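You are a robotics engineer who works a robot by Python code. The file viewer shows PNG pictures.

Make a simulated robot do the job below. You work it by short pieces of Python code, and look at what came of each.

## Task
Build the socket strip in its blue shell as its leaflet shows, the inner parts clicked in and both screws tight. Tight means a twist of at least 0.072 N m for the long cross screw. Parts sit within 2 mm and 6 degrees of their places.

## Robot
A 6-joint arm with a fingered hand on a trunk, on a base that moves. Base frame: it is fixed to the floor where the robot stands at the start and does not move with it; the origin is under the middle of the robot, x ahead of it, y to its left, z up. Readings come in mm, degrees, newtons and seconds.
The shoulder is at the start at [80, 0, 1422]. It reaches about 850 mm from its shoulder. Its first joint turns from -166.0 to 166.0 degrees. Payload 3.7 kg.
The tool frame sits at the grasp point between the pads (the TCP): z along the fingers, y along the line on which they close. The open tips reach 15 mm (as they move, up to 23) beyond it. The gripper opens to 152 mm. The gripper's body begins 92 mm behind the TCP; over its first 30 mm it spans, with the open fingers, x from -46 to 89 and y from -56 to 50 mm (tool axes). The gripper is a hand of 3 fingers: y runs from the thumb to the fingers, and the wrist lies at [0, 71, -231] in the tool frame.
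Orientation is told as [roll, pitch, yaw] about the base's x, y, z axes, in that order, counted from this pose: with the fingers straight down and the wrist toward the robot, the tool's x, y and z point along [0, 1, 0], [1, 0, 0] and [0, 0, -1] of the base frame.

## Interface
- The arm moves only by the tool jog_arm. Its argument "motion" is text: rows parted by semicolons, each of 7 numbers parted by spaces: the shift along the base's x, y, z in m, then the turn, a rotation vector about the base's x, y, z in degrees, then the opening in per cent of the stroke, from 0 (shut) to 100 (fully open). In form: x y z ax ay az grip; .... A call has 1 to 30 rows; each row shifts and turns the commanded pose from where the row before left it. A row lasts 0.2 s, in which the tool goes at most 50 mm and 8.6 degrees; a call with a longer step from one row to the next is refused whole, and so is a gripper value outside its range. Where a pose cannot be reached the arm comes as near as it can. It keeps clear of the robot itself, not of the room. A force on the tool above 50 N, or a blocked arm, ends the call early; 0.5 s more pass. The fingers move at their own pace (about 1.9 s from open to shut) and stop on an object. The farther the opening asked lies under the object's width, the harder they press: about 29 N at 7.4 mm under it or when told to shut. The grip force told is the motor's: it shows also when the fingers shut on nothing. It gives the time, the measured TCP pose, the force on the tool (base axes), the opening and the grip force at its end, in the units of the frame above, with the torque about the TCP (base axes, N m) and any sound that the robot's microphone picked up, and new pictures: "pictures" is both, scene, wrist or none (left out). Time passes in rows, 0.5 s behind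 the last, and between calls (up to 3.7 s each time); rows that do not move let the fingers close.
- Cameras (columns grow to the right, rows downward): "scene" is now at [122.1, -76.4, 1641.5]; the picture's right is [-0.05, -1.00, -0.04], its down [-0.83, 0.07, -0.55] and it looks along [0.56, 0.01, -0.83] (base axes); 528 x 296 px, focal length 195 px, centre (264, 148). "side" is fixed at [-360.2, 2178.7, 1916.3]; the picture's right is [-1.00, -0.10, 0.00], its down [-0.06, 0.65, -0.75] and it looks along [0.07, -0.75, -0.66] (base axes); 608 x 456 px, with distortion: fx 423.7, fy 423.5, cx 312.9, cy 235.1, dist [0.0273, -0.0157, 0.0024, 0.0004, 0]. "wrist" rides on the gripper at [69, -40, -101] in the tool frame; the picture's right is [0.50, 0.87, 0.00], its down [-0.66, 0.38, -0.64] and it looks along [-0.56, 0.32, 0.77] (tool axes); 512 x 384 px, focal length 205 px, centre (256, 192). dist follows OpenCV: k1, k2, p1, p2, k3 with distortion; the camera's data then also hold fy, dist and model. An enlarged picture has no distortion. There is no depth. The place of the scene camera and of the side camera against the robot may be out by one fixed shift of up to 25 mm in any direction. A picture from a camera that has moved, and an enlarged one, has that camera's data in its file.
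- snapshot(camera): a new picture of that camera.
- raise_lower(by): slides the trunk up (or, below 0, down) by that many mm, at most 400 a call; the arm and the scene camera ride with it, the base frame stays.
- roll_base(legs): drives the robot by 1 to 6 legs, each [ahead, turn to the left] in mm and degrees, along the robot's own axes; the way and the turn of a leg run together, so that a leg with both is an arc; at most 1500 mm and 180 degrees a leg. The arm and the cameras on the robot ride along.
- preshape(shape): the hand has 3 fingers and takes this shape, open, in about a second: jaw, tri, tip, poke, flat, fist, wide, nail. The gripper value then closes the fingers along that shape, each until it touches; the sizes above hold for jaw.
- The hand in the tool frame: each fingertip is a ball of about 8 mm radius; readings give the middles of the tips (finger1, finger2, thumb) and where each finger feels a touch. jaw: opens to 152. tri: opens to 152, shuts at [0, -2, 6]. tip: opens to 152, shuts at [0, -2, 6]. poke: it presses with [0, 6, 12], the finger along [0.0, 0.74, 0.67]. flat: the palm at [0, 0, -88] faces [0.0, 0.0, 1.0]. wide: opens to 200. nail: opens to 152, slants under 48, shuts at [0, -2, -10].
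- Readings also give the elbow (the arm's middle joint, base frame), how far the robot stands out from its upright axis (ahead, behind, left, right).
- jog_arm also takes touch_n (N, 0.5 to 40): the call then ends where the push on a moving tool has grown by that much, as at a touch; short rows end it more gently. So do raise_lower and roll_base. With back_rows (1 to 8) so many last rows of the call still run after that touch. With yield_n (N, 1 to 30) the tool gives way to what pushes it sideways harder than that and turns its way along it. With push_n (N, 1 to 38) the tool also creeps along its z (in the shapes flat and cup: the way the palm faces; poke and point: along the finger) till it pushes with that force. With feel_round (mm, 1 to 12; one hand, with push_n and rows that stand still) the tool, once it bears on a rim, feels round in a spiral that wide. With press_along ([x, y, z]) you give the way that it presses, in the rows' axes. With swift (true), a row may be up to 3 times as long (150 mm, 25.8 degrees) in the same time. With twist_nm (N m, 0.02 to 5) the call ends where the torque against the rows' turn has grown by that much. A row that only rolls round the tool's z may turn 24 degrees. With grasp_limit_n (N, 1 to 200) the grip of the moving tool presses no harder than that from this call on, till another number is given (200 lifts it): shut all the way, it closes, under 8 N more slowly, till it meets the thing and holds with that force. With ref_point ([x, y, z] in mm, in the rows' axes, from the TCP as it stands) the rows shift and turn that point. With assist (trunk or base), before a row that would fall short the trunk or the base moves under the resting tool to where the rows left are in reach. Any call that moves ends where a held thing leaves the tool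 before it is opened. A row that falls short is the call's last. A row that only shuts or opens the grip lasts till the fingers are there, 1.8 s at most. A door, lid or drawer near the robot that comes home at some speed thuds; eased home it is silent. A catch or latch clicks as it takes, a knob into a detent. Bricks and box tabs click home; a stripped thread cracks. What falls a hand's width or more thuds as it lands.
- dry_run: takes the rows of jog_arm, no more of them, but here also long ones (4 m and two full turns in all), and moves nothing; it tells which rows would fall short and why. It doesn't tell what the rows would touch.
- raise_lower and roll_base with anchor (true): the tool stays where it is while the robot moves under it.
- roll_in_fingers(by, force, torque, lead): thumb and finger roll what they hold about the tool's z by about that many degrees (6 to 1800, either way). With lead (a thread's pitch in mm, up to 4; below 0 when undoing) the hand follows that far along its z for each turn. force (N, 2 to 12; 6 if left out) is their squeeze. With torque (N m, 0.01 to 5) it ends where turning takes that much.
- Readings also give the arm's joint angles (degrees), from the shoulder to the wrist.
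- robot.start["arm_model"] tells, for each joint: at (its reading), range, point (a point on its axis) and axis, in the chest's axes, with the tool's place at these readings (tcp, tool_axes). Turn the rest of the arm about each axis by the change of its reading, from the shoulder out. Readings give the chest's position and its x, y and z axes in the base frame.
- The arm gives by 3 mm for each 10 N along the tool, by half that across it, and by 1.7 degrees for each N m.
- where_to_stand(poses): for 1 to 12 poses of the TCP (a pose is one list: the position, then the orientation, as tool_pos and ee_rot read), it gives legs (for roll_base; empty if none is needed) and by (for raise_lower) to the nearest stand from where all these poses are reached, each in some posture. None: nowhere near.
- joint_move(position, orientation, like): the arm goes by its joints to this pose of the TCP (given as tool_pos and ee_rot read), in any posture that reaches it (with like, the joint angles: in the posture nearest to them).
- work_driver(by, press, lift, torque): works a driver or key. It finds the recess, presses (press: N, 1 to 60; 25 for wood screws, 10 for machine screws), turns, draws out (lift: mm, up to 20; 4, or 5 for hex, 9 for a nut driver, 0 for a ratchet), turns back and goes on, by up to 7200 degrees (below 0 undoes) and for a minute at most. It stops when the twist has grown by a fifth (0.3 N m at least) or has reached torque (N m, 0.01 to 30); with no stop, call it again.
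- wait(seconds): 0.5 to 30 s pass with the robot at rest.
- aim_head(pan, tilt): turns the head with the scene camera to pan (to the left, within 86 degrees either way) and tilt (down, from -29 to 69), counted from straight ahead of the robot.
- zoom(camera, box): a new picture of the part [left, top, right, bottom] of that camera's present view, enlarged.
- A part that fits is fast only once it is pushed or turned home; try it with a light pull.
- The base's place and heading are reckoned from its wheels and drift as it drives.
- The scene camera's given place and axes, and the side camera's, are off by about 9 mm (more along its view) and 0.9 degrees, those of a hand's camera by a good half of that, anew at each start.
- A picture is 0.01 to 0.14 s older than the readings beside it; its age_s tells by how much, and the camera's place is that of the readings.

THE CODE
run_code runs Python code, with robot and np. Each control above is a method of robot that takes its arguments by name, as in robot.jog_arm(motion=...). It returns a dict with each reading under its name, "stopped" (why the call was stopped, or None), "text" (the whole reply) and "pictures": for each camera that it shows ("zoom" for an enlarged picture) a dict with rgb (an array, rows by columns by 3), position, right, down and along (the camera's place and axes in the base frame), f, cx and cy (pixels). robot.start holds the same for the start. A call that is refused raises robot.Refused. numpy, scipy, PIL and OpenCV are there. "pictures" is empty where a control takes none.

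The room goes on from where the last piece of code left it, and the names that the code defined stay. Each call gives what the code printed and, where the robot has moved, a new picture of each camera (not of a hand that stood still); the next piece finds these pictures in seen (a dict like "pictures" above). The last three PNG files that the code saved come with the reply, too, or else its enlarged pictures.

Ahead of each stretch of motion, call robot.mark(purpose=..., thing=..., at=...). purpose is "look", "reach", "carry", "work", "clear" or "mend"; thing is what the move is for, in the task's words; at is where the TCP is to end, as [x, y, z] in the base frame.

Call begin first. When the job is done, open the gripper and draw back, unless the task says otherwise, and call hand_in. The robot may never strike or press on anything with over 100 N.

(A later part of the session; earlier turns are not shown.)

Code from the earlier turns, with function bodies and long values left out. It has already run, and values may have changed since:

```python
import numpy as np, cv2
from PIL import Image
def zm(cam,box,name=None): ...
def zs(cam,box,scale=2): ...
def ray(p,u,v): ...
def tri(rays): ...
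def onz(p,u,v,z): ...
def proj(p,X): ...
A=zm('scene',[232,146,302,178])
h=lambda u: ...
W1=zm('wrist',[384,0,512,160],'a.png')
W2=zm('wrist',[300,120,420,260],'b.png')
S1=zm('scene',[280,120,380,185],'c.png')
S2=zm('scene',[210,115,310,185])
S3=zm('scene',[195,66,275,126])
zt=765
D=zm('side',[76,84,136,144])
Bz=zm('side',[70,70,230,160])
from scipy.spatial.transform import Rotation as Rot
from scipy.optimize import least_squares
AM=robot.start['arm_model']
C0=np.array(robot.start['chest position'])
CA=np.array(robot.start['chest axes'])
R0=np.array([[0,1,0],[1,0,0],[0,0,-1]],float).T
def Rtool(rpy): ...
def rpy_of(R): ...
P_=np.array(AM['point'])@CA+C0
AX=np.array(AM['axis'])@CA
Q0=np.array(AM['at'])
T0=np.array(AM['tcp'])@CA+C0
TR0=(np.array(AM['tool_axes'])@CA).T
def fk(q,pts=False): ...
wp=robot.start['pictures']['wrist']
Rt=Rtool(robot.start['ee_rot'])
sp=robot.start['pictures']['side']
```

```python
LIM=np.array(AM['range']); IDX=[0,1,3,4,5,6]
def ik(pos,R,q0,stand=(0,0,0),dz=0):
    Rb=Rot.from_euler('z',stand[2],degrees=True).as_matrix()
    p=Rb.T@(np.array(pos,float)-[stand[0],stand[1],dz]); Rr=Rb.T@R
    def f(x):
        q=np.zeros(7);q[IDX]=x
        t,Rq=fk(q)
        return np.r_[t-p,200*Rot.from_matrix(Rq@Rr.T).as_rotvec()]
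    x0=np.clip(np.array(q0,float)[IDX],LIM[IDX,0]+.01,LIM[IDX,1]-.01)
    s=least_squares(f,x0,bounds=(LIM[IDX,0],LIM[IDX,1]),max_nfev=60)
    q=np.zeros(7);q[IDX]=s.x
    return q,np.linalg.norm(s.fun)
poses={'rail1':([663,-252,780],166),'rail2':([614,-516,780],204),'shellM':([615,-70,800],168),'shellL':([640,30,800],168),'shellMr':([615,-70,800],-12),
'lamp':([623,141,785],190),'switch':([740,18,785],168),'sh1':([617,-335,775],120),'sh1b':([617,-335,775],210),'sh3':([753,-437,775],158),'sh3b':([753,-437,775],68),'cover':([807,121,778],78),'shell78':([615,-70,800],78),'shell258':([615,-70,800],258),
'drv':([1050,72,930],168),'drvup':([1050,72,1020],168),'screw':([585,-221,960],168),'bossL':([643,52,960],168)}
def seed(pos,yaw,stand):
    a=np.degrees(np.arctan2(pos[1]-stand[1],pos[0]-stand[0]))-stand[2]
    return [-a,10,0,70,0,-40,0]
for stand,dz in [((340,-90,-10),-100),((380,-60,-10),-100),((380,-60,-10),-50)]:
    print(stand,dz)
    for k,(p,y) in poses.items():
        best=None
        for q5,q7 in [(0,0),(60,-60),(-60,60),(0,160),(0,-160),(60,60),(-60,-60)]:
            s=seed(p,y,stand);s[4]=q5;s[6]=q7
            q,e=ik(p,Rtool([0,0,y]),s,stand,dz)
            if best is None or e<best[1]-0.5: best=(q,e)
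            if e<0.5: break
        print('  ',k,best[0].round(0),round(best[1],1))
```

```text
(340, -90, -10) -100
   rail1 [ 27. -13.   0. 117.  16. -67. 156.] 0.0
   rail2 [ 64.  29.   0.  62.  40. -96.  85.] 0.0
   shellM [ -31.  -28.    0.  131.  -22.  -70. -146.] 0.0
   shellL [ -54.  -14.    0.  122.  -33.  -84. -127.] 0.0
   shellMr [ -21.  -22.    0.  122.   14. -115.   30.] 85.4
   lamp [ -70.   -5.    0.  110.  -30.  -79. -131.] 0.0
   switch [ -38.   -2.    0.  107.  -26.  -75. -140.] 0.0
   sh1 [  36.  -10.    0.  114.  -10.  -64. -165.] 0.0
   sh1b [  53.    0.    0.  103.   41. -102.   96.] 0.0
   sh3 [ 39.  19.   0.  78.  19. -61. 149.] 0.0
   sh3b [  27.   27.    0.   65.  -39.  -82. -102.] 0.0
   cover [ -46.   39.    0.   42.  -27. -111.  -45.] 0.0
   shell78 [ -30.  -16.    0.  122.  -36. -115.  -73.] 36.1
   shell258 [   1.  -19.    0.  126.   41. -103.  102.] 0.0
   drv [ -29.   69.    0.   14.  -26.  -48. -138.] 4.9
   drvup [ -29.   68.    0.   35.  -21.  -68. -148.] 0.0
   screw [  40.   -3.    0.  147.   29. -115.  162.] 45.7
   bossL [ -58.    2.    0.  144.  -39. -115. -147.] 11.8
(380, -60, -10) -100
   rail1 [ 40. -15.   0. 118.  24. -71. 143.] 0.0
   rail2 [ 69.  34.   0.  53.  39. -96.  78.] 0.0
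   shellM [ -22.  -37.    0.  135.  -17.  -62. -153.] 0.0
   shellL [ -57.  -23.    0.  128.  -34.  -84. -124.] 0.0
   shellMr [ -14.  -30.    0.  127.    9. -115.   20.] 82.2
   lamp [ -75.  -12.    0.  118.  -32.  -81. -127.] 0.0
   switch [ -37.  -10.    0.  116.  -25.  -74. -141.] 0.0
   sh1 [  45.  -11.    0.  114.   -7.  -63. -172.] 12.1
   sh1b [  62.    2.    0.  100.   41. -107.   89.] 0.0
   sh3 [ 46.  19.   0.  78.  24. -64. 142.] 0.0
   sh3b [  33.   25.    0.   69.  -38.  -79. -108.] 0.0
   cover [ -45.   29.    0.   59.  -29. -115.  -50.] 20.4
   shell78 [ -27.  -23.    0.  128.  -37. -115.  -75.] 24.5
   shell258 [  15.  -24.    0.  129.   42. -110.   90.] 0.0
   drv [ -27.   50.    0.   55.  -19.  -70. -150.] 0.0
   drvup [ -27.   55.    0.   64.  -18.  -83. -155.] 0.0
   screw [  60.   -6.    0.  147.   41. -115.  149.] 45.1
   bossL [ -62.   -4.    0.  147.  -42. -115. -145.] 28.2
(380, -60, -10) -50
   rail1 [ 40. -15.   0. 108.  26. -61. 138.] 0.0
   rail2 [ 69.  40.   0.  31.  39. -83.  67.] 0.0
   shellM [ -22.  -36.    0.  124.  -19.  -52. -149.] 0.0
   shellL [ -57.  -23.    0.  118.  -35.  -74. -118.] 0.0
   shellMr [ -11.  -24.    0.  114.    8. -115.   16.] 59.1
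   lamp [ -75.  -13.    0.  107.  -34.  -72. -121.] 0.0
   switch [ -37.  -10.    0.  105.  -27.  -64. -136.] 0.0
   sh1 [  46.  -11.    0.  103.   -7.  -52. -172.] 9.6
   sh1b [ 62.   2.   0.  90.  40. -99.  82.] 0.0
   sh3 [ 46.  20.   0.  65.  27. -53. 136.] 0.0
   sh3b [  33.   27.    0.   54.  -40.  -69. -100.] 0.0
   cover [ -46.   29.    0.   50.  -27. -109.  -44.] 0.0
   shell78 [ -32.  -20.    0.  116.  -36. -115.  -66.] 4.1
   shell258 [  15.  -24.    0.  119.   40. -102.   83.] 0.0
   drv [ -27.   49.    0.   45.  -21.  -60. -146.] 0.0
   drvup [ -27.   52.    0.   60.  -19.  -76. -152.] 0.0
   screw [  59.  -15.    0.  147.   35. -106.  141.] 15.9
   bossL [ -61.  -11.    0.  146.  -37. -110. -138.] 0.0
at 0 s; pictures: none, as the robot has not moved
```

```python
def axes_at(q):
    R=np.eye(3);out=[]
    for i in range(7):
        out.append(R@AX[i])
        if i==2: continue
        R=R@Rot.from_rotvec(AX[i]/np.linalg.norm(AX[i])*np.radians(q[i]-Q0[i])).as_matrix()
    return np.array(out)
print(axes_at(np.zeros(7)))
RT0=fk(np.zeros(7))[1]; PZ=fk(np.zeros(7),True)
WT=RT0.T@(PZ[5]-PZ[7]); print(WT)
U=np.array([35.15,-341.3]);F=np.array([-35.1,-261.65]);LU=np.linalg.norm(U);LF=np.linalg.norm(F)
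aU=np.degrees(np.arctan2(U[0],-U[1]));aF=np.degrees(np.arctan2(F[0],-F[1]))
def Rz(a): a=np.radians(a);c,s=np.cos(a),np.sin(a);return np.array([[c,-s,0],[s,c,0],[0,0,1]])
def Ry(a): a=np.radians(a);c,s=np.cos(a),np.sin(a);return np.array([[c,0,s],[0,1,0],[-s,0,c]])
def aik(pos,R,sh,head=0):
    W=np.array(pos,float)+R@WT-np.array(sh,float)
    az=np.degrees(np.arctan2(W[1],W[0]));r=np.hypot(W[0],W[1]);d=np.hypot(r,W[2])
    if d>LU+LF: return None,-(d-LU-LF)
    g=np.degrees(np.arctan2(r,-W[2]))
    a=np.degrees(np.arccos(np.clip((LU**2+d*d-LF**2)/(2*LU*d),-1,1)));b=np.degrees(np.arccos(np.clip((LF**2+d*d-LU**2)/(2*LF*d),-1,1)))
    q2=g-a-aU; q4=g+b-aF-q2
    M=(Rz(az)@Ry(-(q2+q4))).T@R@RT0.T
    # M = Rz(-q5) Ry(-q6) Rz(-q7)
    be=np.degrees(np.arccos(np.clip(M[2,2],-1,1)));al=np.degrees(np.arctan2(M[1,2],M[0,2]));ga=np.degrees(np.arctan2(M[2,1],-M[2,0]))
    q=np.array([(-(az-head)+180)%360-180,q2,0,q4,-al,-be,-ga])
    lim=LIM.copy();lim[3,0]=20
    m=np.minimum(q-lim[:,0],lim[:,1]-q)[IDX].min()
    return q,m
q=np.array([30,20,0,80,25,-70,-120.]);t,R=fk(q);print(aik(t,R,(80.7,.5,1421.5)))
for zs_ in (1479,1420,1350,1280,1200):
    print('shoulder z',zs_)
    for r in (150,200,250,300,350,400,450,500,550,600):
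        print(r,[int(aik((r,0,780),Rtool([0,0,y]),(0,0,zs_))[1]) for y in range(0,181,15)])
```

```text
[[ 0.  0. -1.]
 [ 0. -1.  0.]
 [ 0.  0.  0.]
 [ 0. -1.  0.]
 [ 0.  0. -1.]
 [ 0. -1.  0.]
 [-0. -0. -1.]]
[   0.01   70.73 -230.57]
(array([  29.98,   19.99,    0.  ,   80.01,   24.99,  -70.01, -119.98]), np.float64(44.986553891627096))
shoulder z 1479
150 [5, 6, 8, 11, 15, 20, 27, 34, 44, 41, 39, 37, -7]
200 [6, 6, 8, 11, 16, 22, 29, 37, 47, 48, 46, 34, -7]
250 [9, 9, 11, 14, 18, 24, 31, 39, 49, 55, 53, 29, -7]
300 [14, 15, 18, 19, 23, 28, 34, 42, 47, 51, 52, 26, -7]
350 [-22, -21, -17, -10, -2, 11, 21, 29, 35, 40, 43, 26, -7]
400 [-56, -55, -51, -44, -35, -24, -12, 0, 14, 23, 28, 28, -7]
450 [-93, -91, -87, -79, -70, -58, -46, -33, -21, -10, -2, 4, -7]
500 [-131, -129, -124, -117, -106, -94, -81, -68, -55, -44, -35, -30, -28]
550 [-170, -168, -163, -155, -145, -132, -118, -104, -91, -79, -70, -65, -63]
600 [-211, -209, -204, -195, -184, -171, -157, -142, -129, -117, -107, -101, -99]
shoulder z 1420
150 [-7, -6, -4, -1, 3, 9, 16, 25, 35, 36, 34, 32, -7]
200 [-8, -7, -4, -1, 4, 10, 18, 27, 37, 44, 41, 26, -7]
250 [-6, -5, -3, 0, 5, 12, 20, 29, 39, 50, 45, 21, -7]
300 [-2, -2, 0, 3, 8, 14, 22, 31, 41, 51, 42, 19, -7]
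350 [4, 5, 6, 9, 13, 18, 26, 34, 43, 53, 40, 18, -7]
400 [-16, -15, -10, -3, 10, 21, 30, 37, 43, 48, 40, 18, -7]
450 [-55, -53, -48, -41, -30, -18, -5, 12, 24, 31, 36, 19, -7]
500 [-95, -93, -88, -80, -69, -56, -42, -28, -15, -3, 9, 16, -7]
550 [-136, -134, -129, -121, -109, -96, -82, -67, -53, -41, -31, -25, -23]
600 [-178, -176, -171, -162, -151, -137, -122, -107, -93, -80, -70, -64, -62]
shoulder z 1350
150 [-22, -21, -19, -15, -9, -2, 4, 13, 24, 24, 23, 22, -7]
200 [-23, -22, -19, -14, -8, -1, 6, 16, 26, 28, 26, 19, -7]
250 [-22, -21, -18, -13, -7, 0, 8, 17, 27, 34, 32, 16, -7]
300 [-19, -18, -15, -11, -5, 2, 10, 19, 29, 38, 33, 14, -7]
350 [-14, -14, -11, -7, -1, 5, 13, 22, 31, 40, 32, 13, -7]
400 [-6, -5, -4, 0, 3, 10, 17, 25, 34, 42, 32, 13, -7]
450 [-14, -12, -7, 0, 14, 17, 23, 30, 38, 46, 33, 13, -7]
500 [-56, -55, -49, -41, -29, -16, -1, 18, 29, 36, 35, 14, -7]
550 [-100, -98, -92, -84, -72, -58, -43, -27, -12, 0, 15, 18, -7]
600 [-144, -142, -137, -127, -115, -101, -85, -69, -54, -41, -30, -23, -21]
shoulder z 1280
150 [-38, -37, -33, -28, -22, -15, -7, 2, 10, 9, 7, 6, -7]
200 [-38, -37, -33, -28, -21, -13, -4, 4, 14, 13, 12, 11, -7]
250 [-37, -36, -32, -26, -19, -11, -3, 6, 15, 19, 17, 11, -7]
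300 [-34, -33, -29, -23, -16, -9, 0, 8, 17, 25, 25, 10, -7]
350 [-30, -28, -25, -20, -13, -5, 2, 10, 19, 27, 26, 9, -7]
400 [-23, -22, -19, -14, -8, -1, 5, 14, 22, 30, 25, 9, -7]
450 [-12, -11, -10, -7, -2, 3, 10, 18, 26, 33, 26, 9, -7]
500 [-24, -22, -16, -7, 7, 13, 18, 24, 32, 39, 28, 10, -7]
550 [-69, -67, -61, -52, -40, -25, -9, 11, 25, 34, 31, 12, -7]
600 [-115, -113, -107, -98, -85, -70, -54, -37, -21, -7, 6, 15, -7]
shoulder z 1200
150 [-58, -55, -49, -42, -35, -28, -20, -12, -4, -6, -8, -9, -9]
200 [-57, -54, -47, -40, -33, -25, -17, -9, -1, 0, -2, -4, -7]
250 [-54, -51, -45, -38, -31, -23, -15, -7, 0, 6, 4, 2, -7]
300 [-50, -48, -42, -35, -28, -20, -12, -4, 3, 10, 12, 6, -7]
350 [-45, -43, -38, -32, -24, -17, -9, -1, 5, 12, 18, 5, -7]
400 [-39, -37, -33, -27, -20, -13, -5, 2, 9, 15, 19, 6, -7]
450 [-30, -29, -26, -21, -14, -7, 0, 6, 13, 20, 20, 6, -7]
500 [-13, -13, -12, -10, -6, 0, 5, 12, 19, 25, 22, 7, -7]
550 [-41, -39, -33, -24, -11, 7, 15, 20, 26, 32, 24, 8, -7]
600 [-89, -87, -81, -71, -58, -43, -26, -8, 12, 25, 28, 10, -7]
at 0 s; pictures: none, as the robot has not moved
```

```python
def show(r,keys=('stopped','time_s','tool_pos','ee_rot','force','ft_torque','grip_width','grip_force','fingertips','joint angles')):
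    print(r['text'])
robot.mark(purpose='reach',thing='brass rail',at=[699,-620,1049])
r=robot.roll_base(legs=[[69,-33],[239,0],[69,33]])
show(r)
```

```text
time_s: 5.1
tool_pos: [680.5, -659.9, 1036.4]
ee_rot: [-0.7, -1.6, 3.7]
force: [-0.2, -0.4, 0.1]
ft_torque: [0.0, 0.01, 0.0]
grip_width: 151.9
grip_force: 0.0
shape: jaw
fingertips: [[72.5, 42.9, 6.4], [-73.0, 42.6, 6.4], [0.0, -83.8, 6.1]]
joint angles: [54.1, 67.2, 0.0, 18.9, -33.6, -105.4, -61.4]
elbow: [594.5, -440.2, 1320.9]
trunk travel left (down, up): [-782.0, 58.0]
robot x, y, heading: [325.8, -174.2, -0.1]
stands out: [485.0, 268.0, 304.0, 566.0]
chest position: [322.9, -175.7, 1422.9]
chest axes: [[1.0, -0.0068, 0.0007], [0.0068, 1.0, 0.0015], [-0.0007, -0.0015, 1.0]]
head pan, tilt: [-2.9, 56.2]
at 5 s; pictures: scene, wrist, side
```

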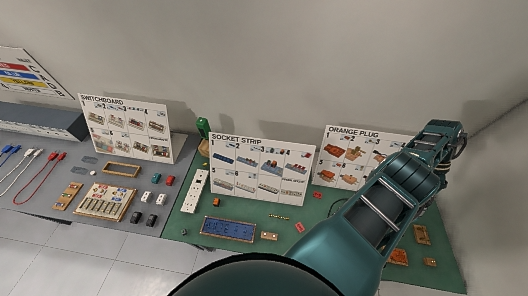

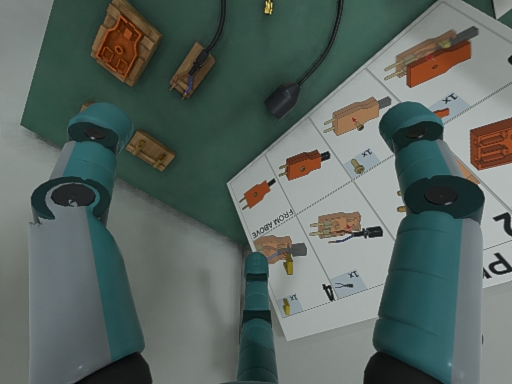

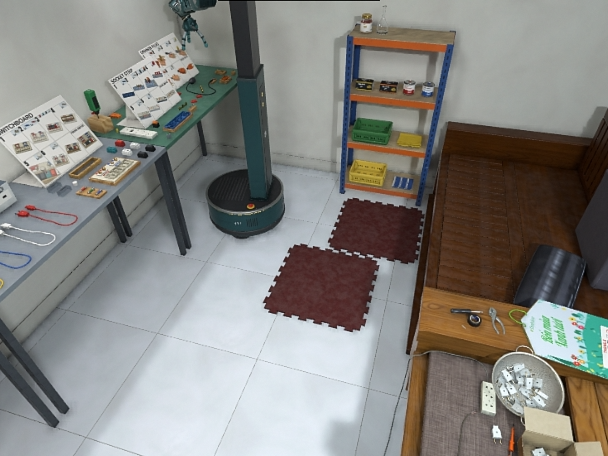

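```python
LAST=r
SA=zm('scene',[196,210,262,247]); Image.fromarray(cv2.resize(SA['rgb'],None,fx=2.4,fy=2.4,interpolation=cv2.INTER_CUBIC)).save('a.png')
SB=zm('scene',[255,205,321,242]); Image.fromarray(cv2.resize(SB['rgb'],None,fx=2.4,fy=2.4,interpolation=cv2.INTER_CUBIC)).save('b.png')
SC=zm('scene',[150,165,290,244]); Image.fromarray(cv2.resize(SC['rgb'],None,fx=2.4,fy=2.4,interpolation=cv2.INTER_CUBIC)).save('c.png')
print({a:b for a,b in SA.items() if a!='rgb'})
```

```text
{'position': array([ 444.9, -181.3, 1638.3]), 'right': array([-0.06, -1.  , -0.  ]), 'down': array([-0.83,  0.05, -0.56]), 'along': array([ 0.56, -0.03, -0.83]), 'f': 1561.1, 'cx': 544.0, 'cy': -496.0, 'age_s': 0.019}
at 5 s; pictures: a.png, b.png, c.png
```

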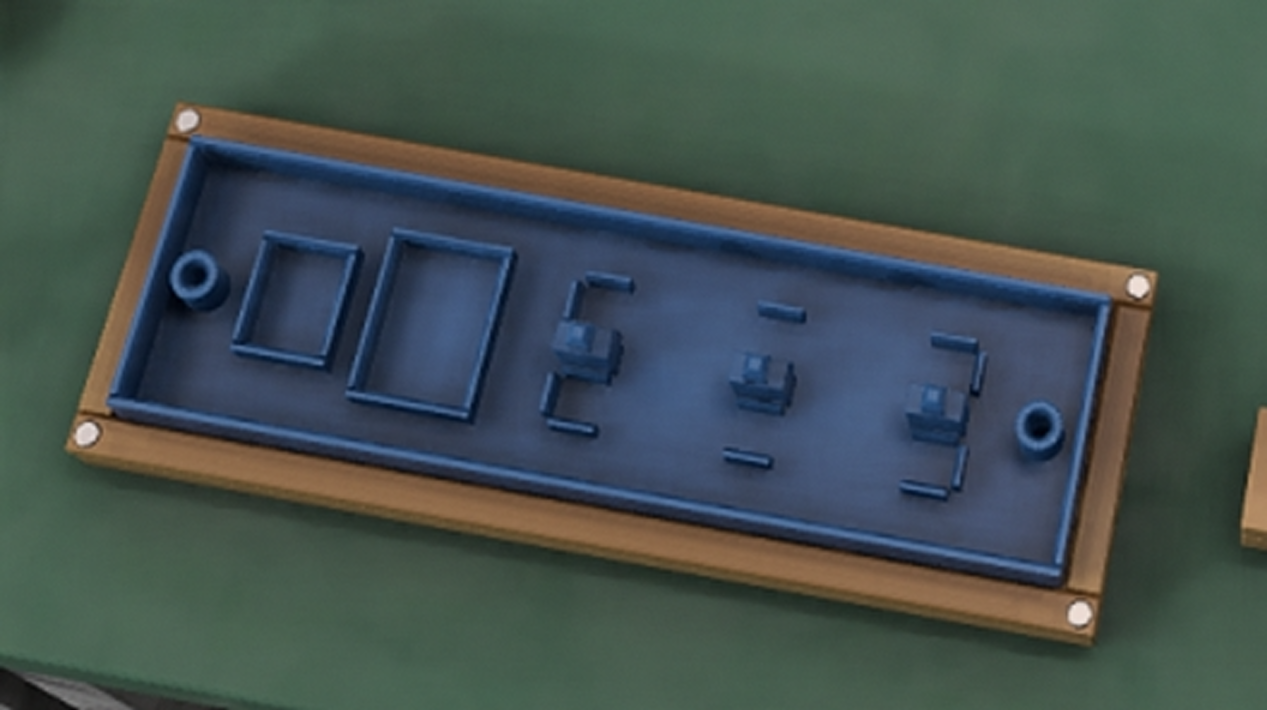

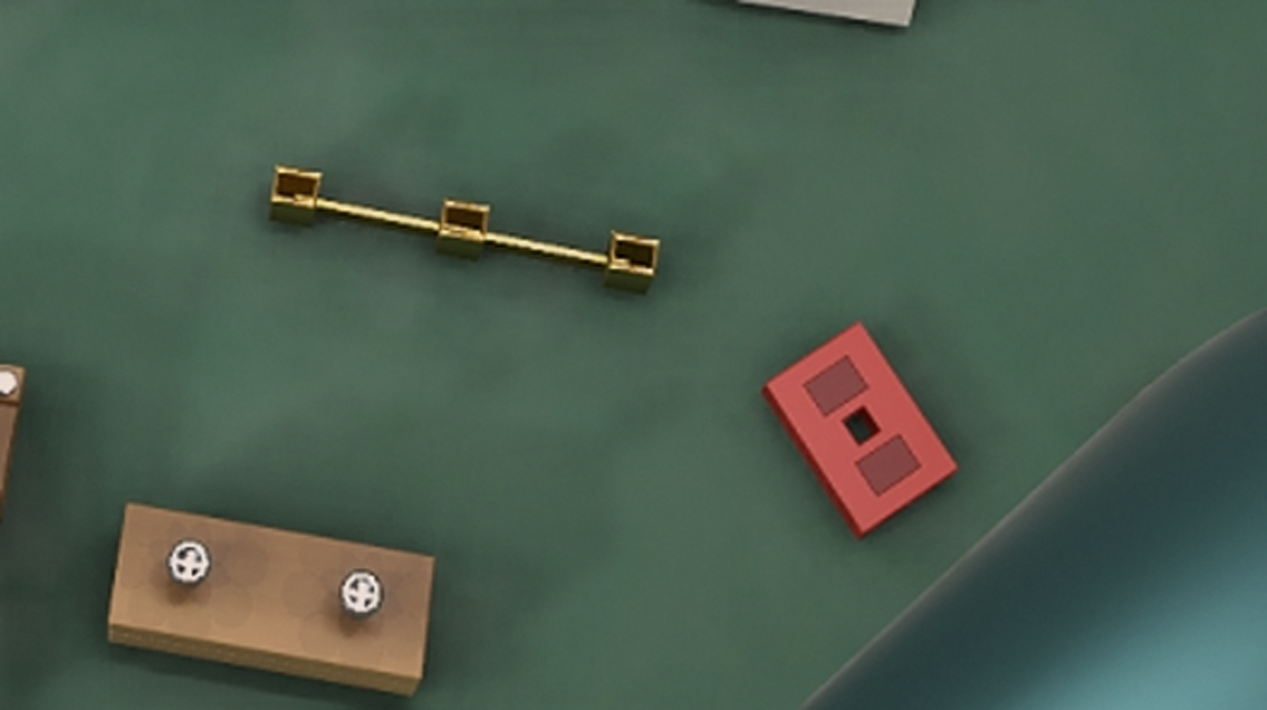

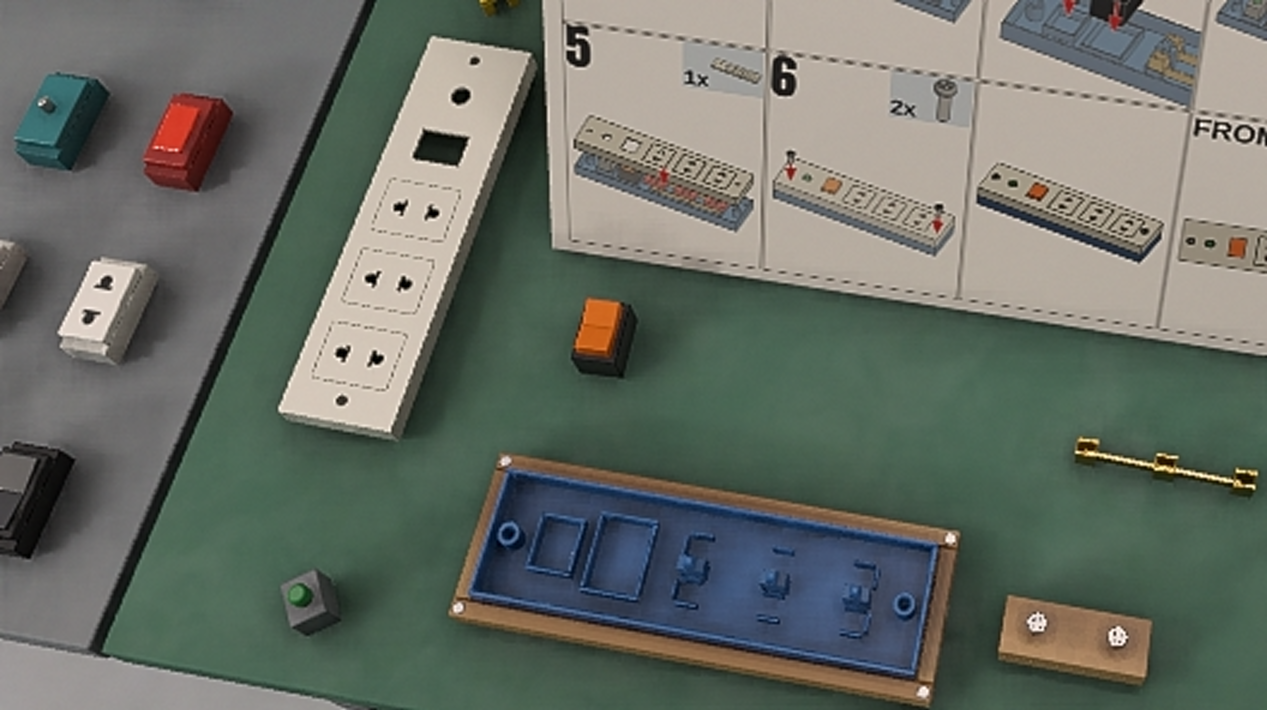

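```python
def hs(u,s): return (u+0.5)/s-0.5
def ortho(p,c,z,yaw=0,w=240,hh=100,s=5,grid=10,lab=True):
    # picture: up = direction 'yaw' (from +x), right = yaw-90
    a=np.radians(yaw);up=np.array([np.cos(a),np.sin(a),0]);rt=np.array([np.sin(a),-np.cos(a),0])
    W_,H_=int(w*s),int(hh*s)
    jj,ii=np.meshgrid(np.arange(W_),np.arange(H_))
    X=np.array([c[0],c[1],z])+((jj-W_/2)/s)[...,None]*rt-((ii-H_/2)/s)[...,None]*up
    uv=proj(p,X).astype(np.float32)+np.float32(PIXOFF)
    im=cv2.remap(p['rgb'],uv[...,0],uv[...,1],cv2.INTER_CUBIC)
    if grid:
        ov=im.copy()
        for k in range(-int(w/2//grid),int(w/2//grid)+1):
            x=int(round(W_/2+k*grid*s));cv2.line(ov,(x,0),(x,H_),(255,255,0) if k==0 else (255,255,255),1)
        for k in range(-int(hh/2//grid),int(hh/2//grid)+1):
            y=int(round(H_/2-k*grid*s));cv2.line(ov,(0,y),(W_,y),(255,255,0) if k==0 else (255,255,255),1)
        im=cv2.addWeighted(im,0.75,ov,0.25,0)
    return im
PIXOFF=-0.5
def ray(p,u,v):
    u=u-PIXOFF;v=v-PIXOFF
    d=p['along']+p['right']*(u-p['cx'])/p['f']+p['down']*(v-p['cy'])/p.get('fy',p['f'])
    return np.array(p['position'],float), d/np.linalg.norm(d)
pts={'nail FL':((75,311),(87,433)),'nail BL':((118,148),(187,120)),'nail FR':((711,393),(1079,612)),'nail BR':((733,222),(1138,286)),
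'bossL':((136,217),(195,274)),'bossR':((679,286),(1039,425))}
for k,(a,b) in pts.items():
    print(k,tri([ray(A,hs(a[0],2),hs(a[1],2)),ray(SA,hs(b[0],2.4),hs(b[1],2.4))]))
for k,(a,b) in {'s1':((862,295),(189,562)),'s2':((974,309),(361,593)),'r1a':((912,114),(297,183)),'r1b':((1021,130),(465,216))}.items():
    print(k,tri([ray(A,hs(a[0],2),hs(a[1],2)),ray(SB,hs(b[0],2.4),hs(b[1],2.4))]))
```

```text
nail FL (array([618.06,  73.88, 775.39]), [1.4, 1.4])
nail BL (array([683.67,  60.48, 773.4 ]), [1.8, 1.8])
nail FR (array([ 570.82, -137.9 ,  776.59]), [1.8, 1.8])
nail BR (array([ 635.23, -151.86,  776.7 ]), [2.3, 2.3])
bossL (array([647.33,  51.82, 785.55]), [1.8, 1.8])
bossR (array([ 606.08, -130.53,  786.62]), [2.1, 2.1])
s1 (array([ 593.05, -189.61,  795.77]), [2.3, 2.3])
s2 (array([ 584.89, -225.01,  796.39]), [2.2, 2.2])
r1a (array([ 674.4 , -218.51,  776.19]), [2.7, 2.7])
r1b (array([ 665.14, -255.39,  775.84]), [2.9, 2.9])
at 5 s; pictures: none, as the robot has not moved
```

```python
bl=onz(SA,hs(195,2.4),hs(274,2.4),786);br=onz(SA,hs(1039,2.4),hs(425,2.4),786)
c=(bl+br)/2; yaw=np.degrees(np.arctan2(*(bl-br)[[1,0]]))-90; print(c,yaw,np.linalg.norm(bl-br))
Image.fromarray(np.vstack([ortho(SA,c,786,yaw,240,80),ortho(SA,c,775,yaw,240,80)])).save('a.png')
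c1=onz(SB,hs(465,2.4),hs(216,2.4),775);print(c1)
cs=onz(SB,hs(862,2.4),hs(426,2.4),766);print(cs)
Image.fromarray(np.vstack([ortho(SB,c1,775,-14,120,30,10,5),ortho(SB,cs,766,-60,120,40,10,5)])).save('b.png')
SD=zm('scene',[228,140,298,180]); Image.fromarray(cv2.resize(SD['rgb'],None,fx=2.4,fy=2.4,interpolation=cv2.INTER_CUBIC)).save('c.png')
```

```text
[626.07 -41.25 786.  ] -12.683344451118742 186.96218674389974
[ 664.5  -258.26  775.  ]
[ 616.89 -341.85  766.  ]
at 5 s; pictures: a.png, b.png, c.png
```

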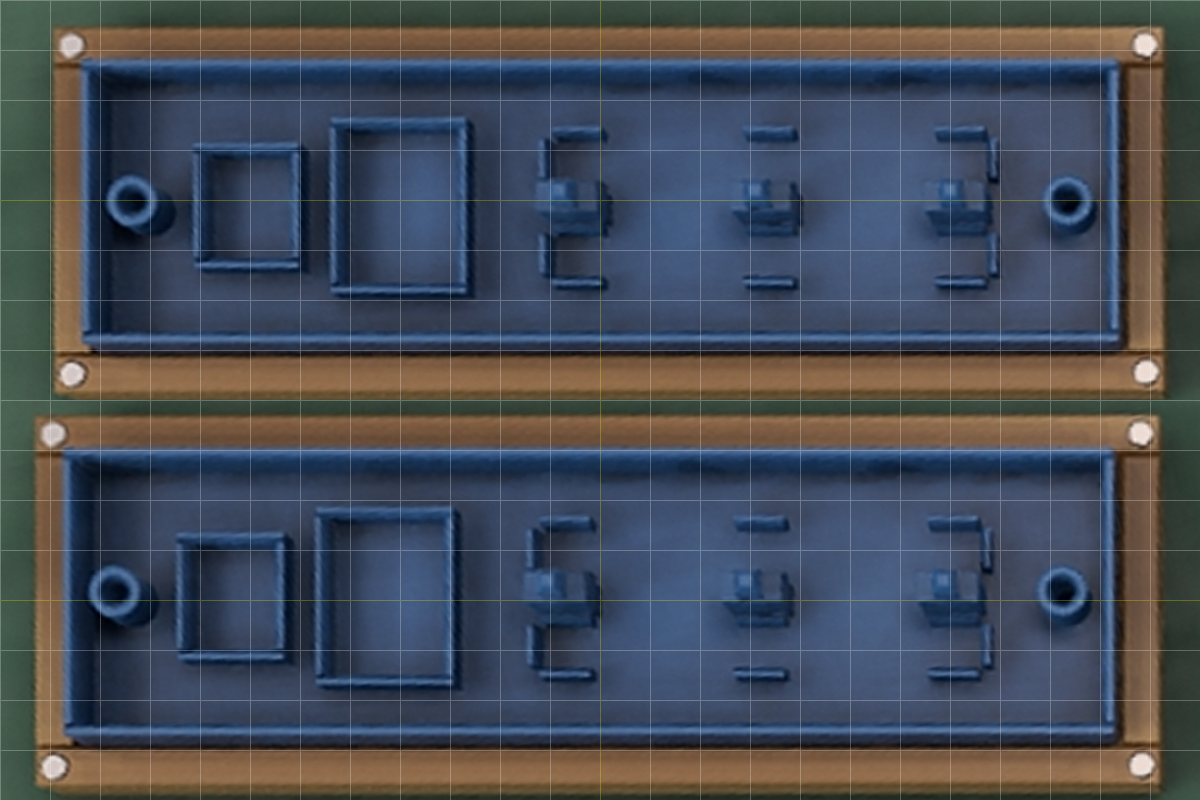

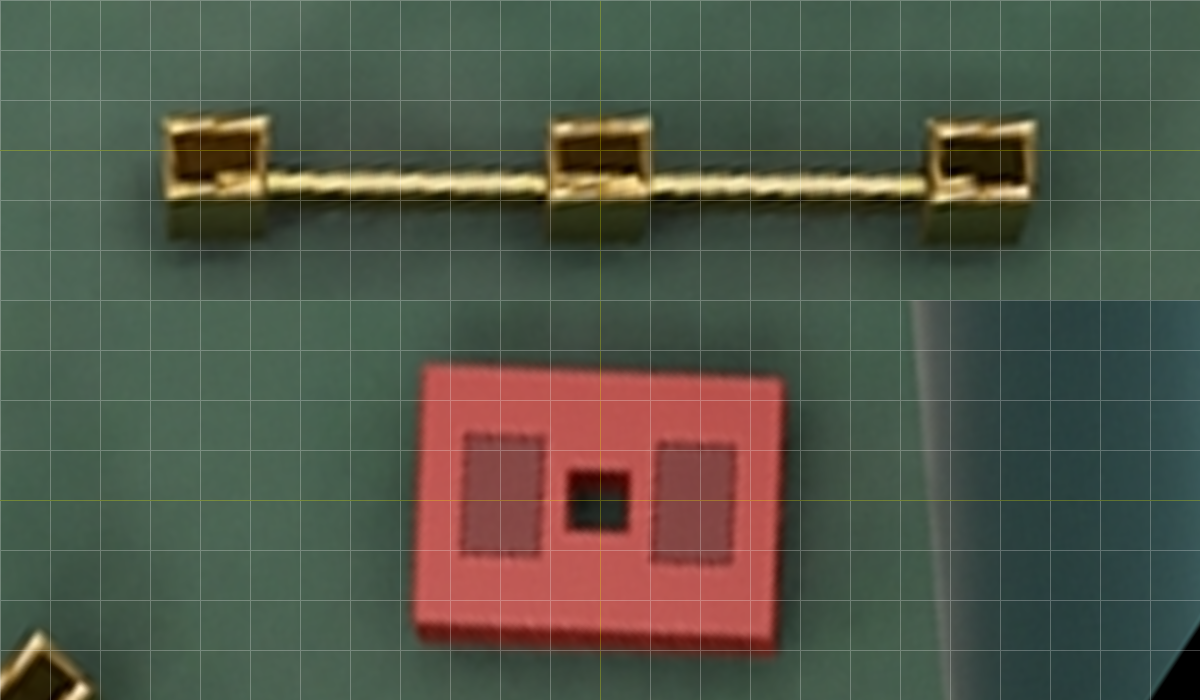

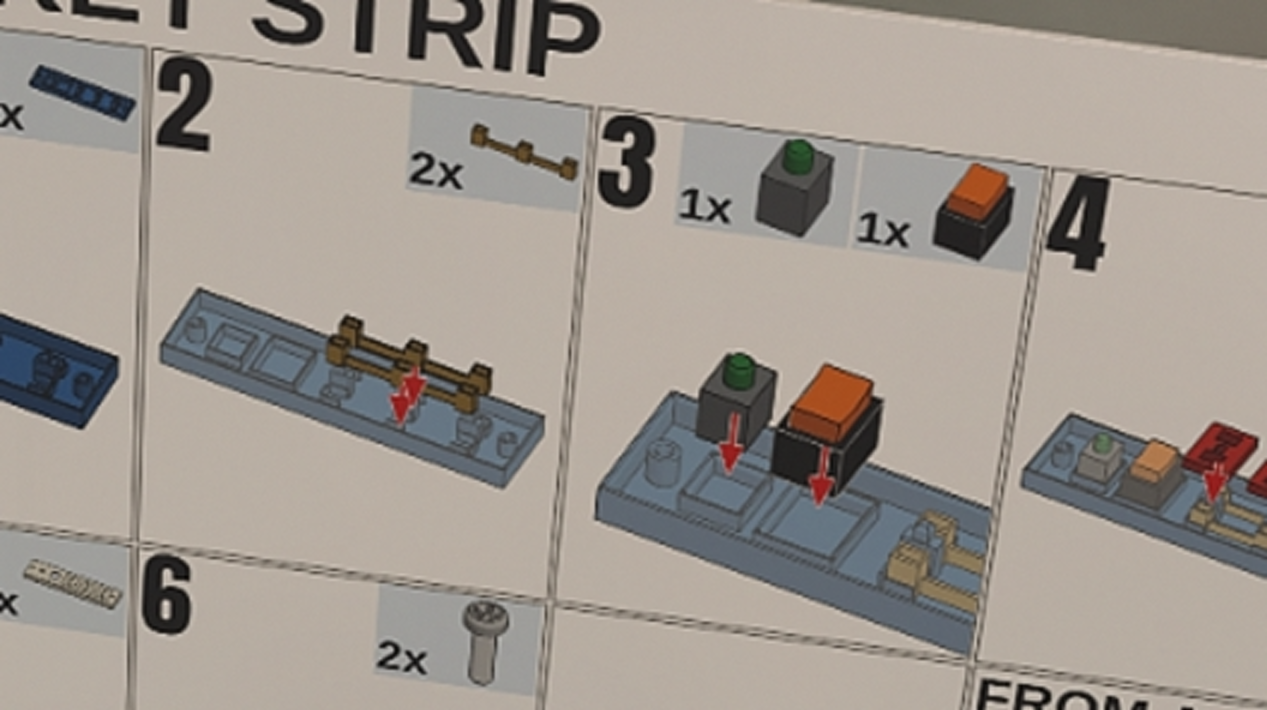

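```python
blA=onz(A,hs(136,2),hs(217,2),786);brA=onz(A,hs(679,2),hs(286,2),786);cA=(blA+brA)/2;yA=np.degrees(np.arctan2(*(blA-brA)[[1,0]]))-90
c1A=onz(A,hs(1021,2),hs(130,2),775)
Image.fromarray(np.vstack([ortho(A,cA,786,yA,240,80,5,5),ortho(A,c1A+[9,38,0],775,yA,120,40,10,5)])).save('a.png')
print(cA,yA,(cA-A['position']),c1A-A['position'])
Image.fromarray(zs('side',[160,104,200,134])).save('b.png')
Image.fromarray(zs('side',[165,10,225,55])).save('c.png')
```

```text
[627.54 -37.6  786.  ] -12.611849720371808 [ 505.44   38.8  -855.5 ] [ 544.4  -176.36 -866.5 ]
at 5 s; pictures: a.png, b.png, c.png
```

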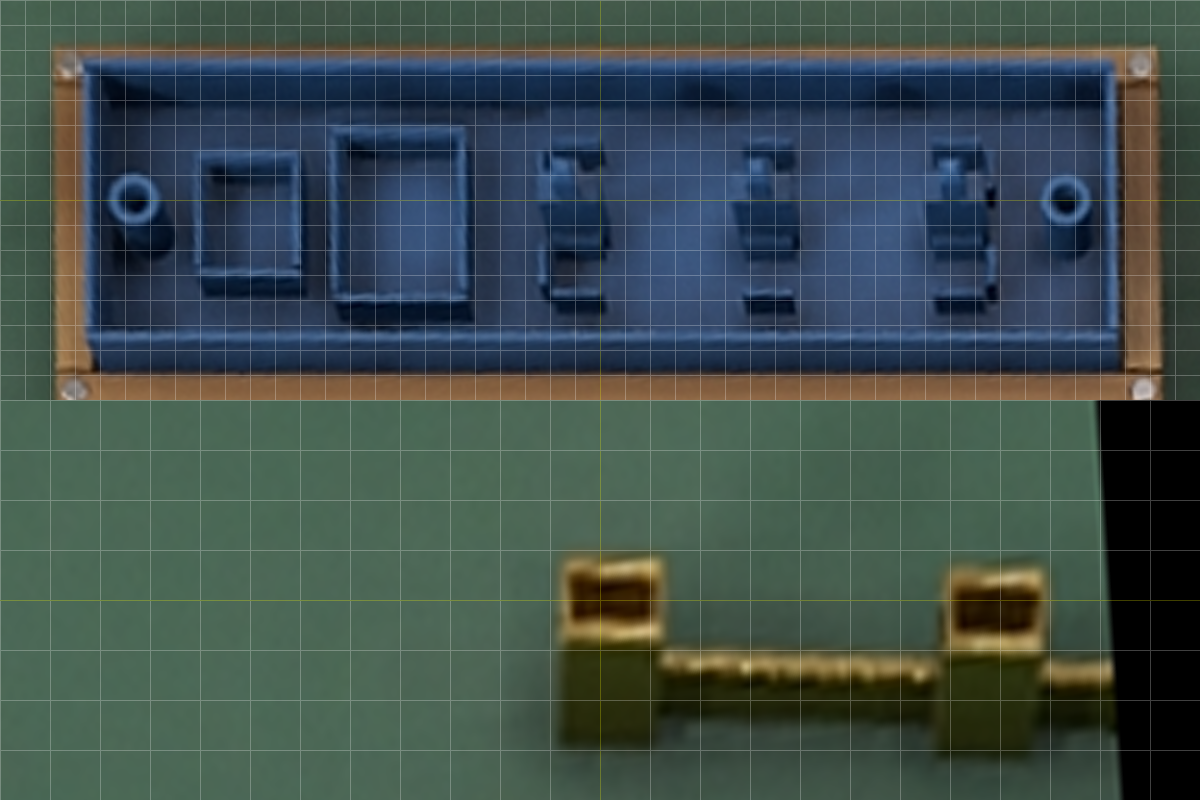

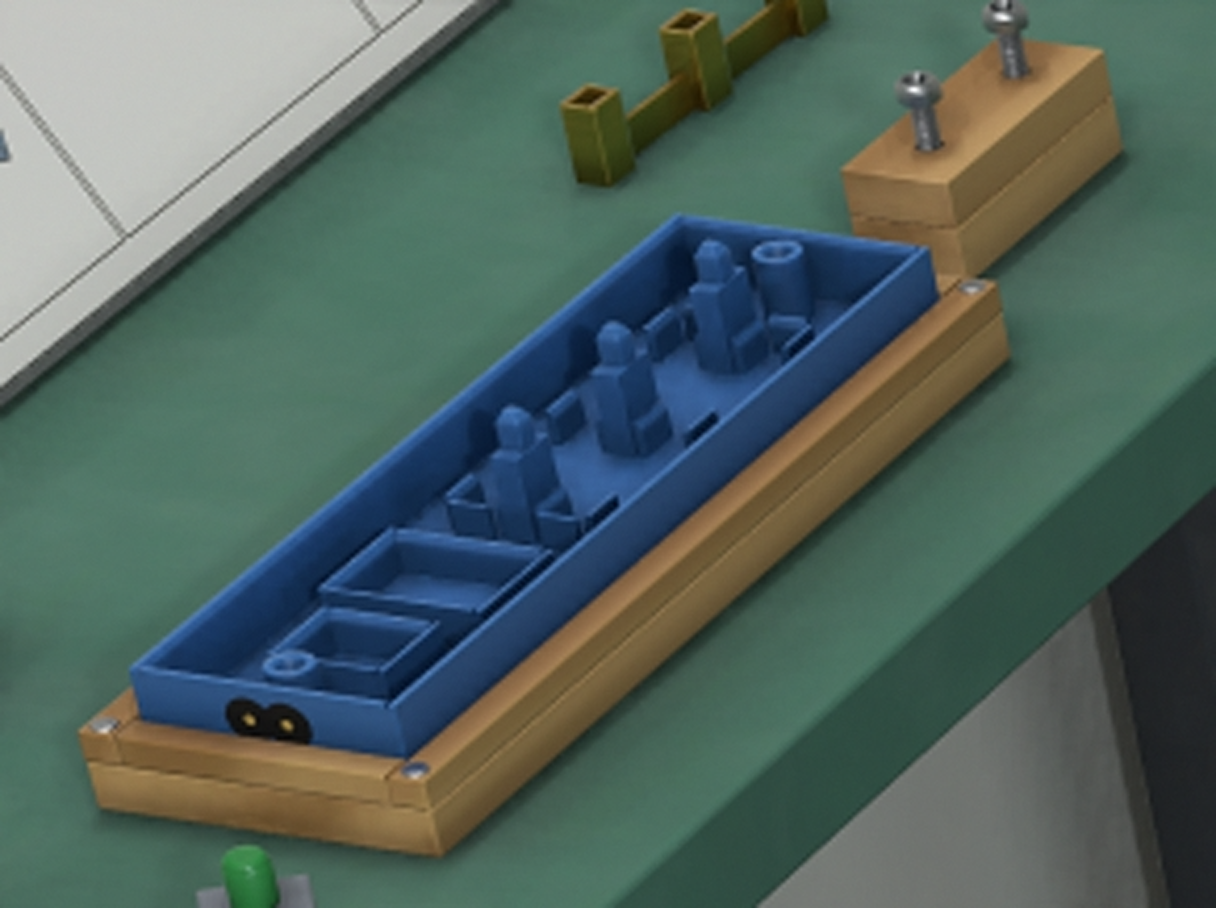

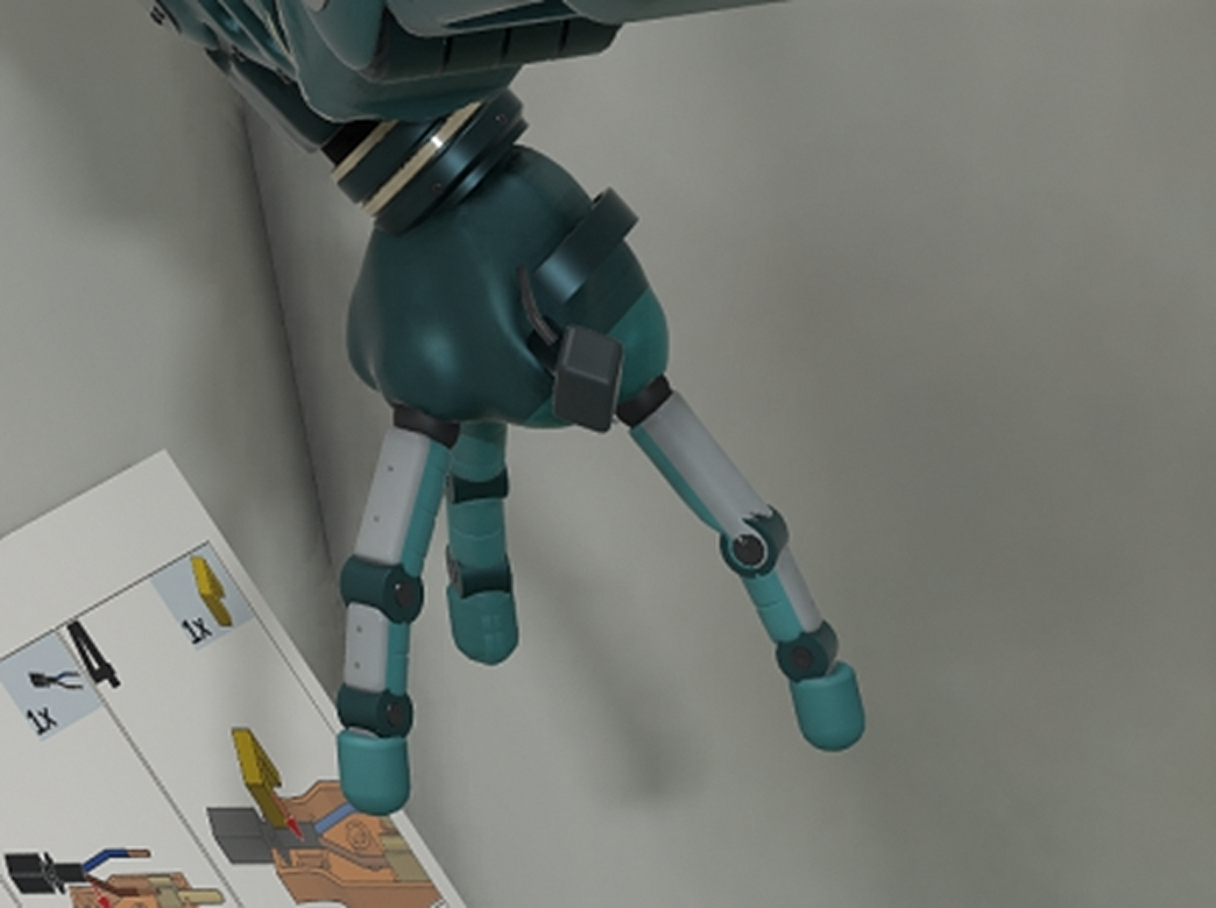

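```python
import time
t=time.time();p=zm('wrist',[200,0,328,96]);print(time.time()-t)
from scipy.spatial.transform import Slerp
STATE={'r':LAST,'grip':100.0}
def pose():
    r=STATE['r'];return np.array(r['tool_pos'],float),Rtool(r['ee_rot'])
def brief(r):
    t=r['text'].split('\n')
    print('\n'.join(l for l in t if not l.startswith(('elbow','trunk travel','robot x','stands out','chest','head pan','shape'))))
def mkrows(P,Rs,G):
    rows=[]
    for i in range(1,len(P)):
        d=(P[i]-P[i-1])/1000; rv=Rot.from_matrix(Rs[i]@Rs[i-1].T).as_rotvec(degrees=True)
        rows.append('%.6f %.6f %.6f %.4f %.4f %.4f %.2f'%(*d,*rv,G[i]))
    return rows
def plan(wps,grip=None,v=40,w=7.5,start=None,nmin=1,smooth=True):
    """wps: list of (pos, rpy or yaw). Rounded polyline with eased ends."""
    p0,R0_=start if start is not None else pose()
    Ps=[p0]+[np.array(a,float) for a,b in wps]
    Es=[rpy_of(R0_)]
    for a,b in wps:
        e=np.array([0,0,b],float) if np.isscalar(b) else np.array(b,float)
        e[2]=Es[-1][2]+((e[2]-Es[-1][2]+180)%360-180); Es.append(e)
    Ps=np.array(Ps);Es=np.array(Es)
    seg=np.maximum(np.linalg.norm(np.diff(Ps,axis=0),axis=1)/v,np.linalg.norm(np.diff(Es,axis=0),axis=1)/w)+1e-6
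    T=np.r_[0,np.cumsum(seg)]; N=600; tt=np.linspace(0,T[-1],N)
    X=np.stack([np.interp(tt,T,np.c_[Ps,Es][:,k]) for k in range(6)],1)
    if smooth and len(wps)>1:
        k=max(1,int(min(0.9,seg.min()*0.45)/T[-1]*N))
        Xp=np.r_[2*X[0]-X[k:0:-1],X,2*X[-1]-X[-2:-k-2:-1]]
        X=np.stack([np.convolve(Xp[:,j],np.ones(2*k+1)/(2*k+1),'valid') for j in range(6)],1)
    n=max(nmin,int(np.ceil(T[-1]+(1.0 if T[-1]>1.5 else 0))))
    wt=np.ones(n)
    if n>=3: wt[0]=wt[-1]=0.5
    s=np.r_[0,np.cumsum(wt)]/wt.sum()*T[-1]
    Y=np.stack([np.interp(s,tt,X[:,j]) for j in range(6)],1)
    g0=STATE['grip']; g=g0 if grip is None else grip
    G=[g]*(n+1)
    return mkrows(Y[:,:3],[Rtool(e) for e in Y[:,3:]],G),Y,g
def jog(rows,g=None,**kw):
    r=robot.jog_arm(motion='; '.join(rows),**kw)
    STATE['r']=r; STATE['grip']=float(rows[-1].split()[-1]); brief(r); return r
def go(wps,grip=None,v=40,w=7.5,nmin=1,**kw):
    rows,Y,g=plan(wps,grip,v,w,nmin=nmin)
    assert len(rows)<=30,len(rows)
    return jog(rows,**kw)
def dry(wps,grip=None,v=40,w=7.5):
    rows,Y,g=plan(wps,grip,v,w); print(len(rows),robot.dry_run(motion='; '.join(rows))['text'])
VIEWS={}
def grab(name,k=3,box=(0,0,512,384)):
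    """keep the present wrist view as a k-times mosaic, with the tool's pose"""
    l,t,r_,b=box; tw,th=512/k,384/k
    nx,ny=int(np.ceil((r_-l)/tw-1e-6)),int(np.ceil((b-t)/th-1e-6))
    img=np.zeros((384*ny,512*nx,3),np.uint8);first=None
    for j in range(ny):
        for i in range(nx):
            z=robot.zoom(camera='wrist',box=[l+i*tw,t+j*th,l+(i+1)*tw,t+(j+1)*th])['pictures']['zoom']
            if first is None: first=z
            assert abs(z['f']-first['f'])<1 and abs(z['cx']-(first['cx']-512*i))<0.6 and abs(z['cy']-(first['cy']-384*j))<0.6,(z['f'],z['cx'],z['cy'],first['cx'],first['cy'],i,j)
            img[384*j:384*(j+1),512*i:512*(i+1)]=z['rgb']
    v=dict(first);v['rgb']=img;v['tp'],v['tR']=pose();v['tips']=STATE['r']['fingertips'];VIEWS[name]=v;return v
t=time.time();v=grab('w0',4,(128,0,384,96));print(time.time()-t,{a:b for a,b in v.items() if a!='rgb'})
Image.fromarray(v['rgb']).save('a.png')
print(onz(LAST['pictures']['scene'],300,228,766))
dry([([615,-545,930],24)],30)
```

```text
1.4703152179718018
2.6657660007476807 {'position': array([ 633.1, -592. , 1134.9]), 'right': array([0.83, 0.56, 0.02]), 'down': array([ 0.41, -0.63,  0.66]), 'along': array([ 0.38, -0.54, -0.75]), 'f': 819.8, 'cx': 512.0, 'cy': 768.0, 'age_s': 0.043, 'tp': array([ 680.5, -659.9, 1036.4]), 'tR': array([[-0.06,  1.  ,  0.03],
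       [ 1.  ,  0.06, -0.01],
       [-0.01,  0.03, -1.  ]]), 'tips': [[72.5, 42.9, 6.4], [-73.0, 42.6, 6.4], [0.0, -83.8, 6.1]]}
[ 611.6  -343.48  766.  ]
6 every row is in reach
fingertips at the last pose, as now bent (base frame): [[625.0, -460.0, 924.0], [684.0, -593.0, 924.0], [539.0, -578.0, 924.0]]
at 5 s; pictures: scene, wrist, side, a.png
```

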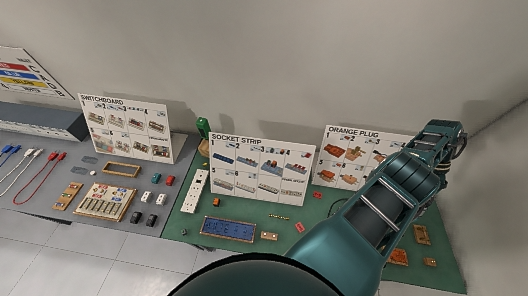

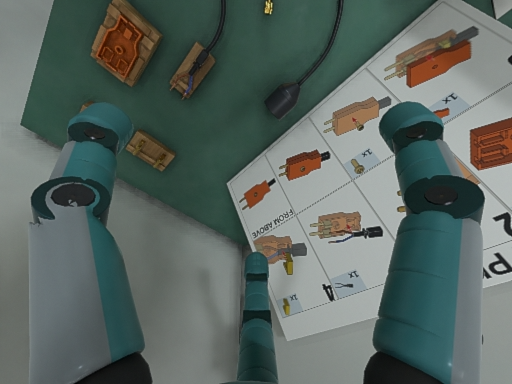

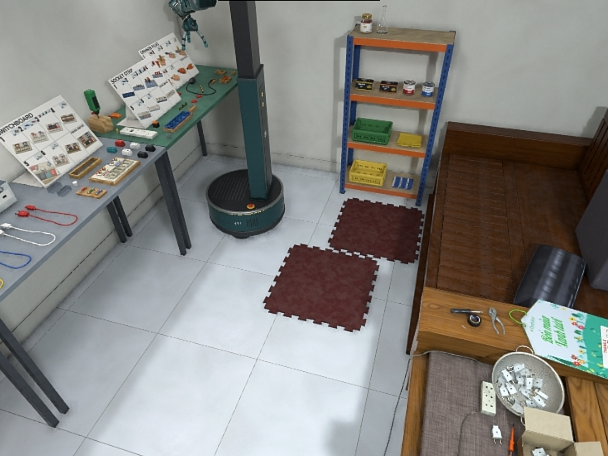

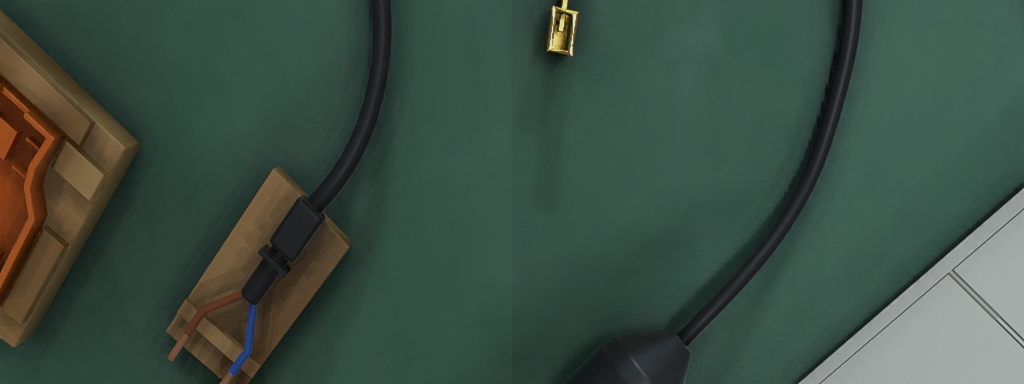

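```python
e=onz(VIEWS['w0'],561,31,775);print(e)
c2=e+[-15.4,34.7,0];print(c2)
robot.mark(purpose='reach',thing='brass rail',at=[float(c2[0]),float(c2[1]),782])
r=go([([c2[0]+8,c2[1]-18,895],24)],grip=28)
v=grab('w1',3,(85.3333,0,426.6667,256));Image.fromarray(v['rgb']).save('a.png')
```

```text
[ 650.86 -576.52  775.  ]
[ 635.46 -541.82  775.  ]
time_s: 6.7
tool_pos: [643.9, -559.0, 892.5]
ee_rot: [-0.2, -0.1, 24.1]
force: [-0.5, -0.4, -1.1]
ft_torque: [0.02, 0.02, -0.01]
grip_width: 72.9
grip_force: 0.1
fingertips: [[35.7, 20.2, 7.1], [-34.6, 19.9, 6.0], [0.3, -50.1, 7.6]]
joint angles: [49.1, 30.4, 0.0, 62.8, -39.2, -102.8, -79.2]
joints allow a turn about the tool's z of: [40.0, -90.0]
at 7 s; pictures: scene, wrist, side, a.png
```

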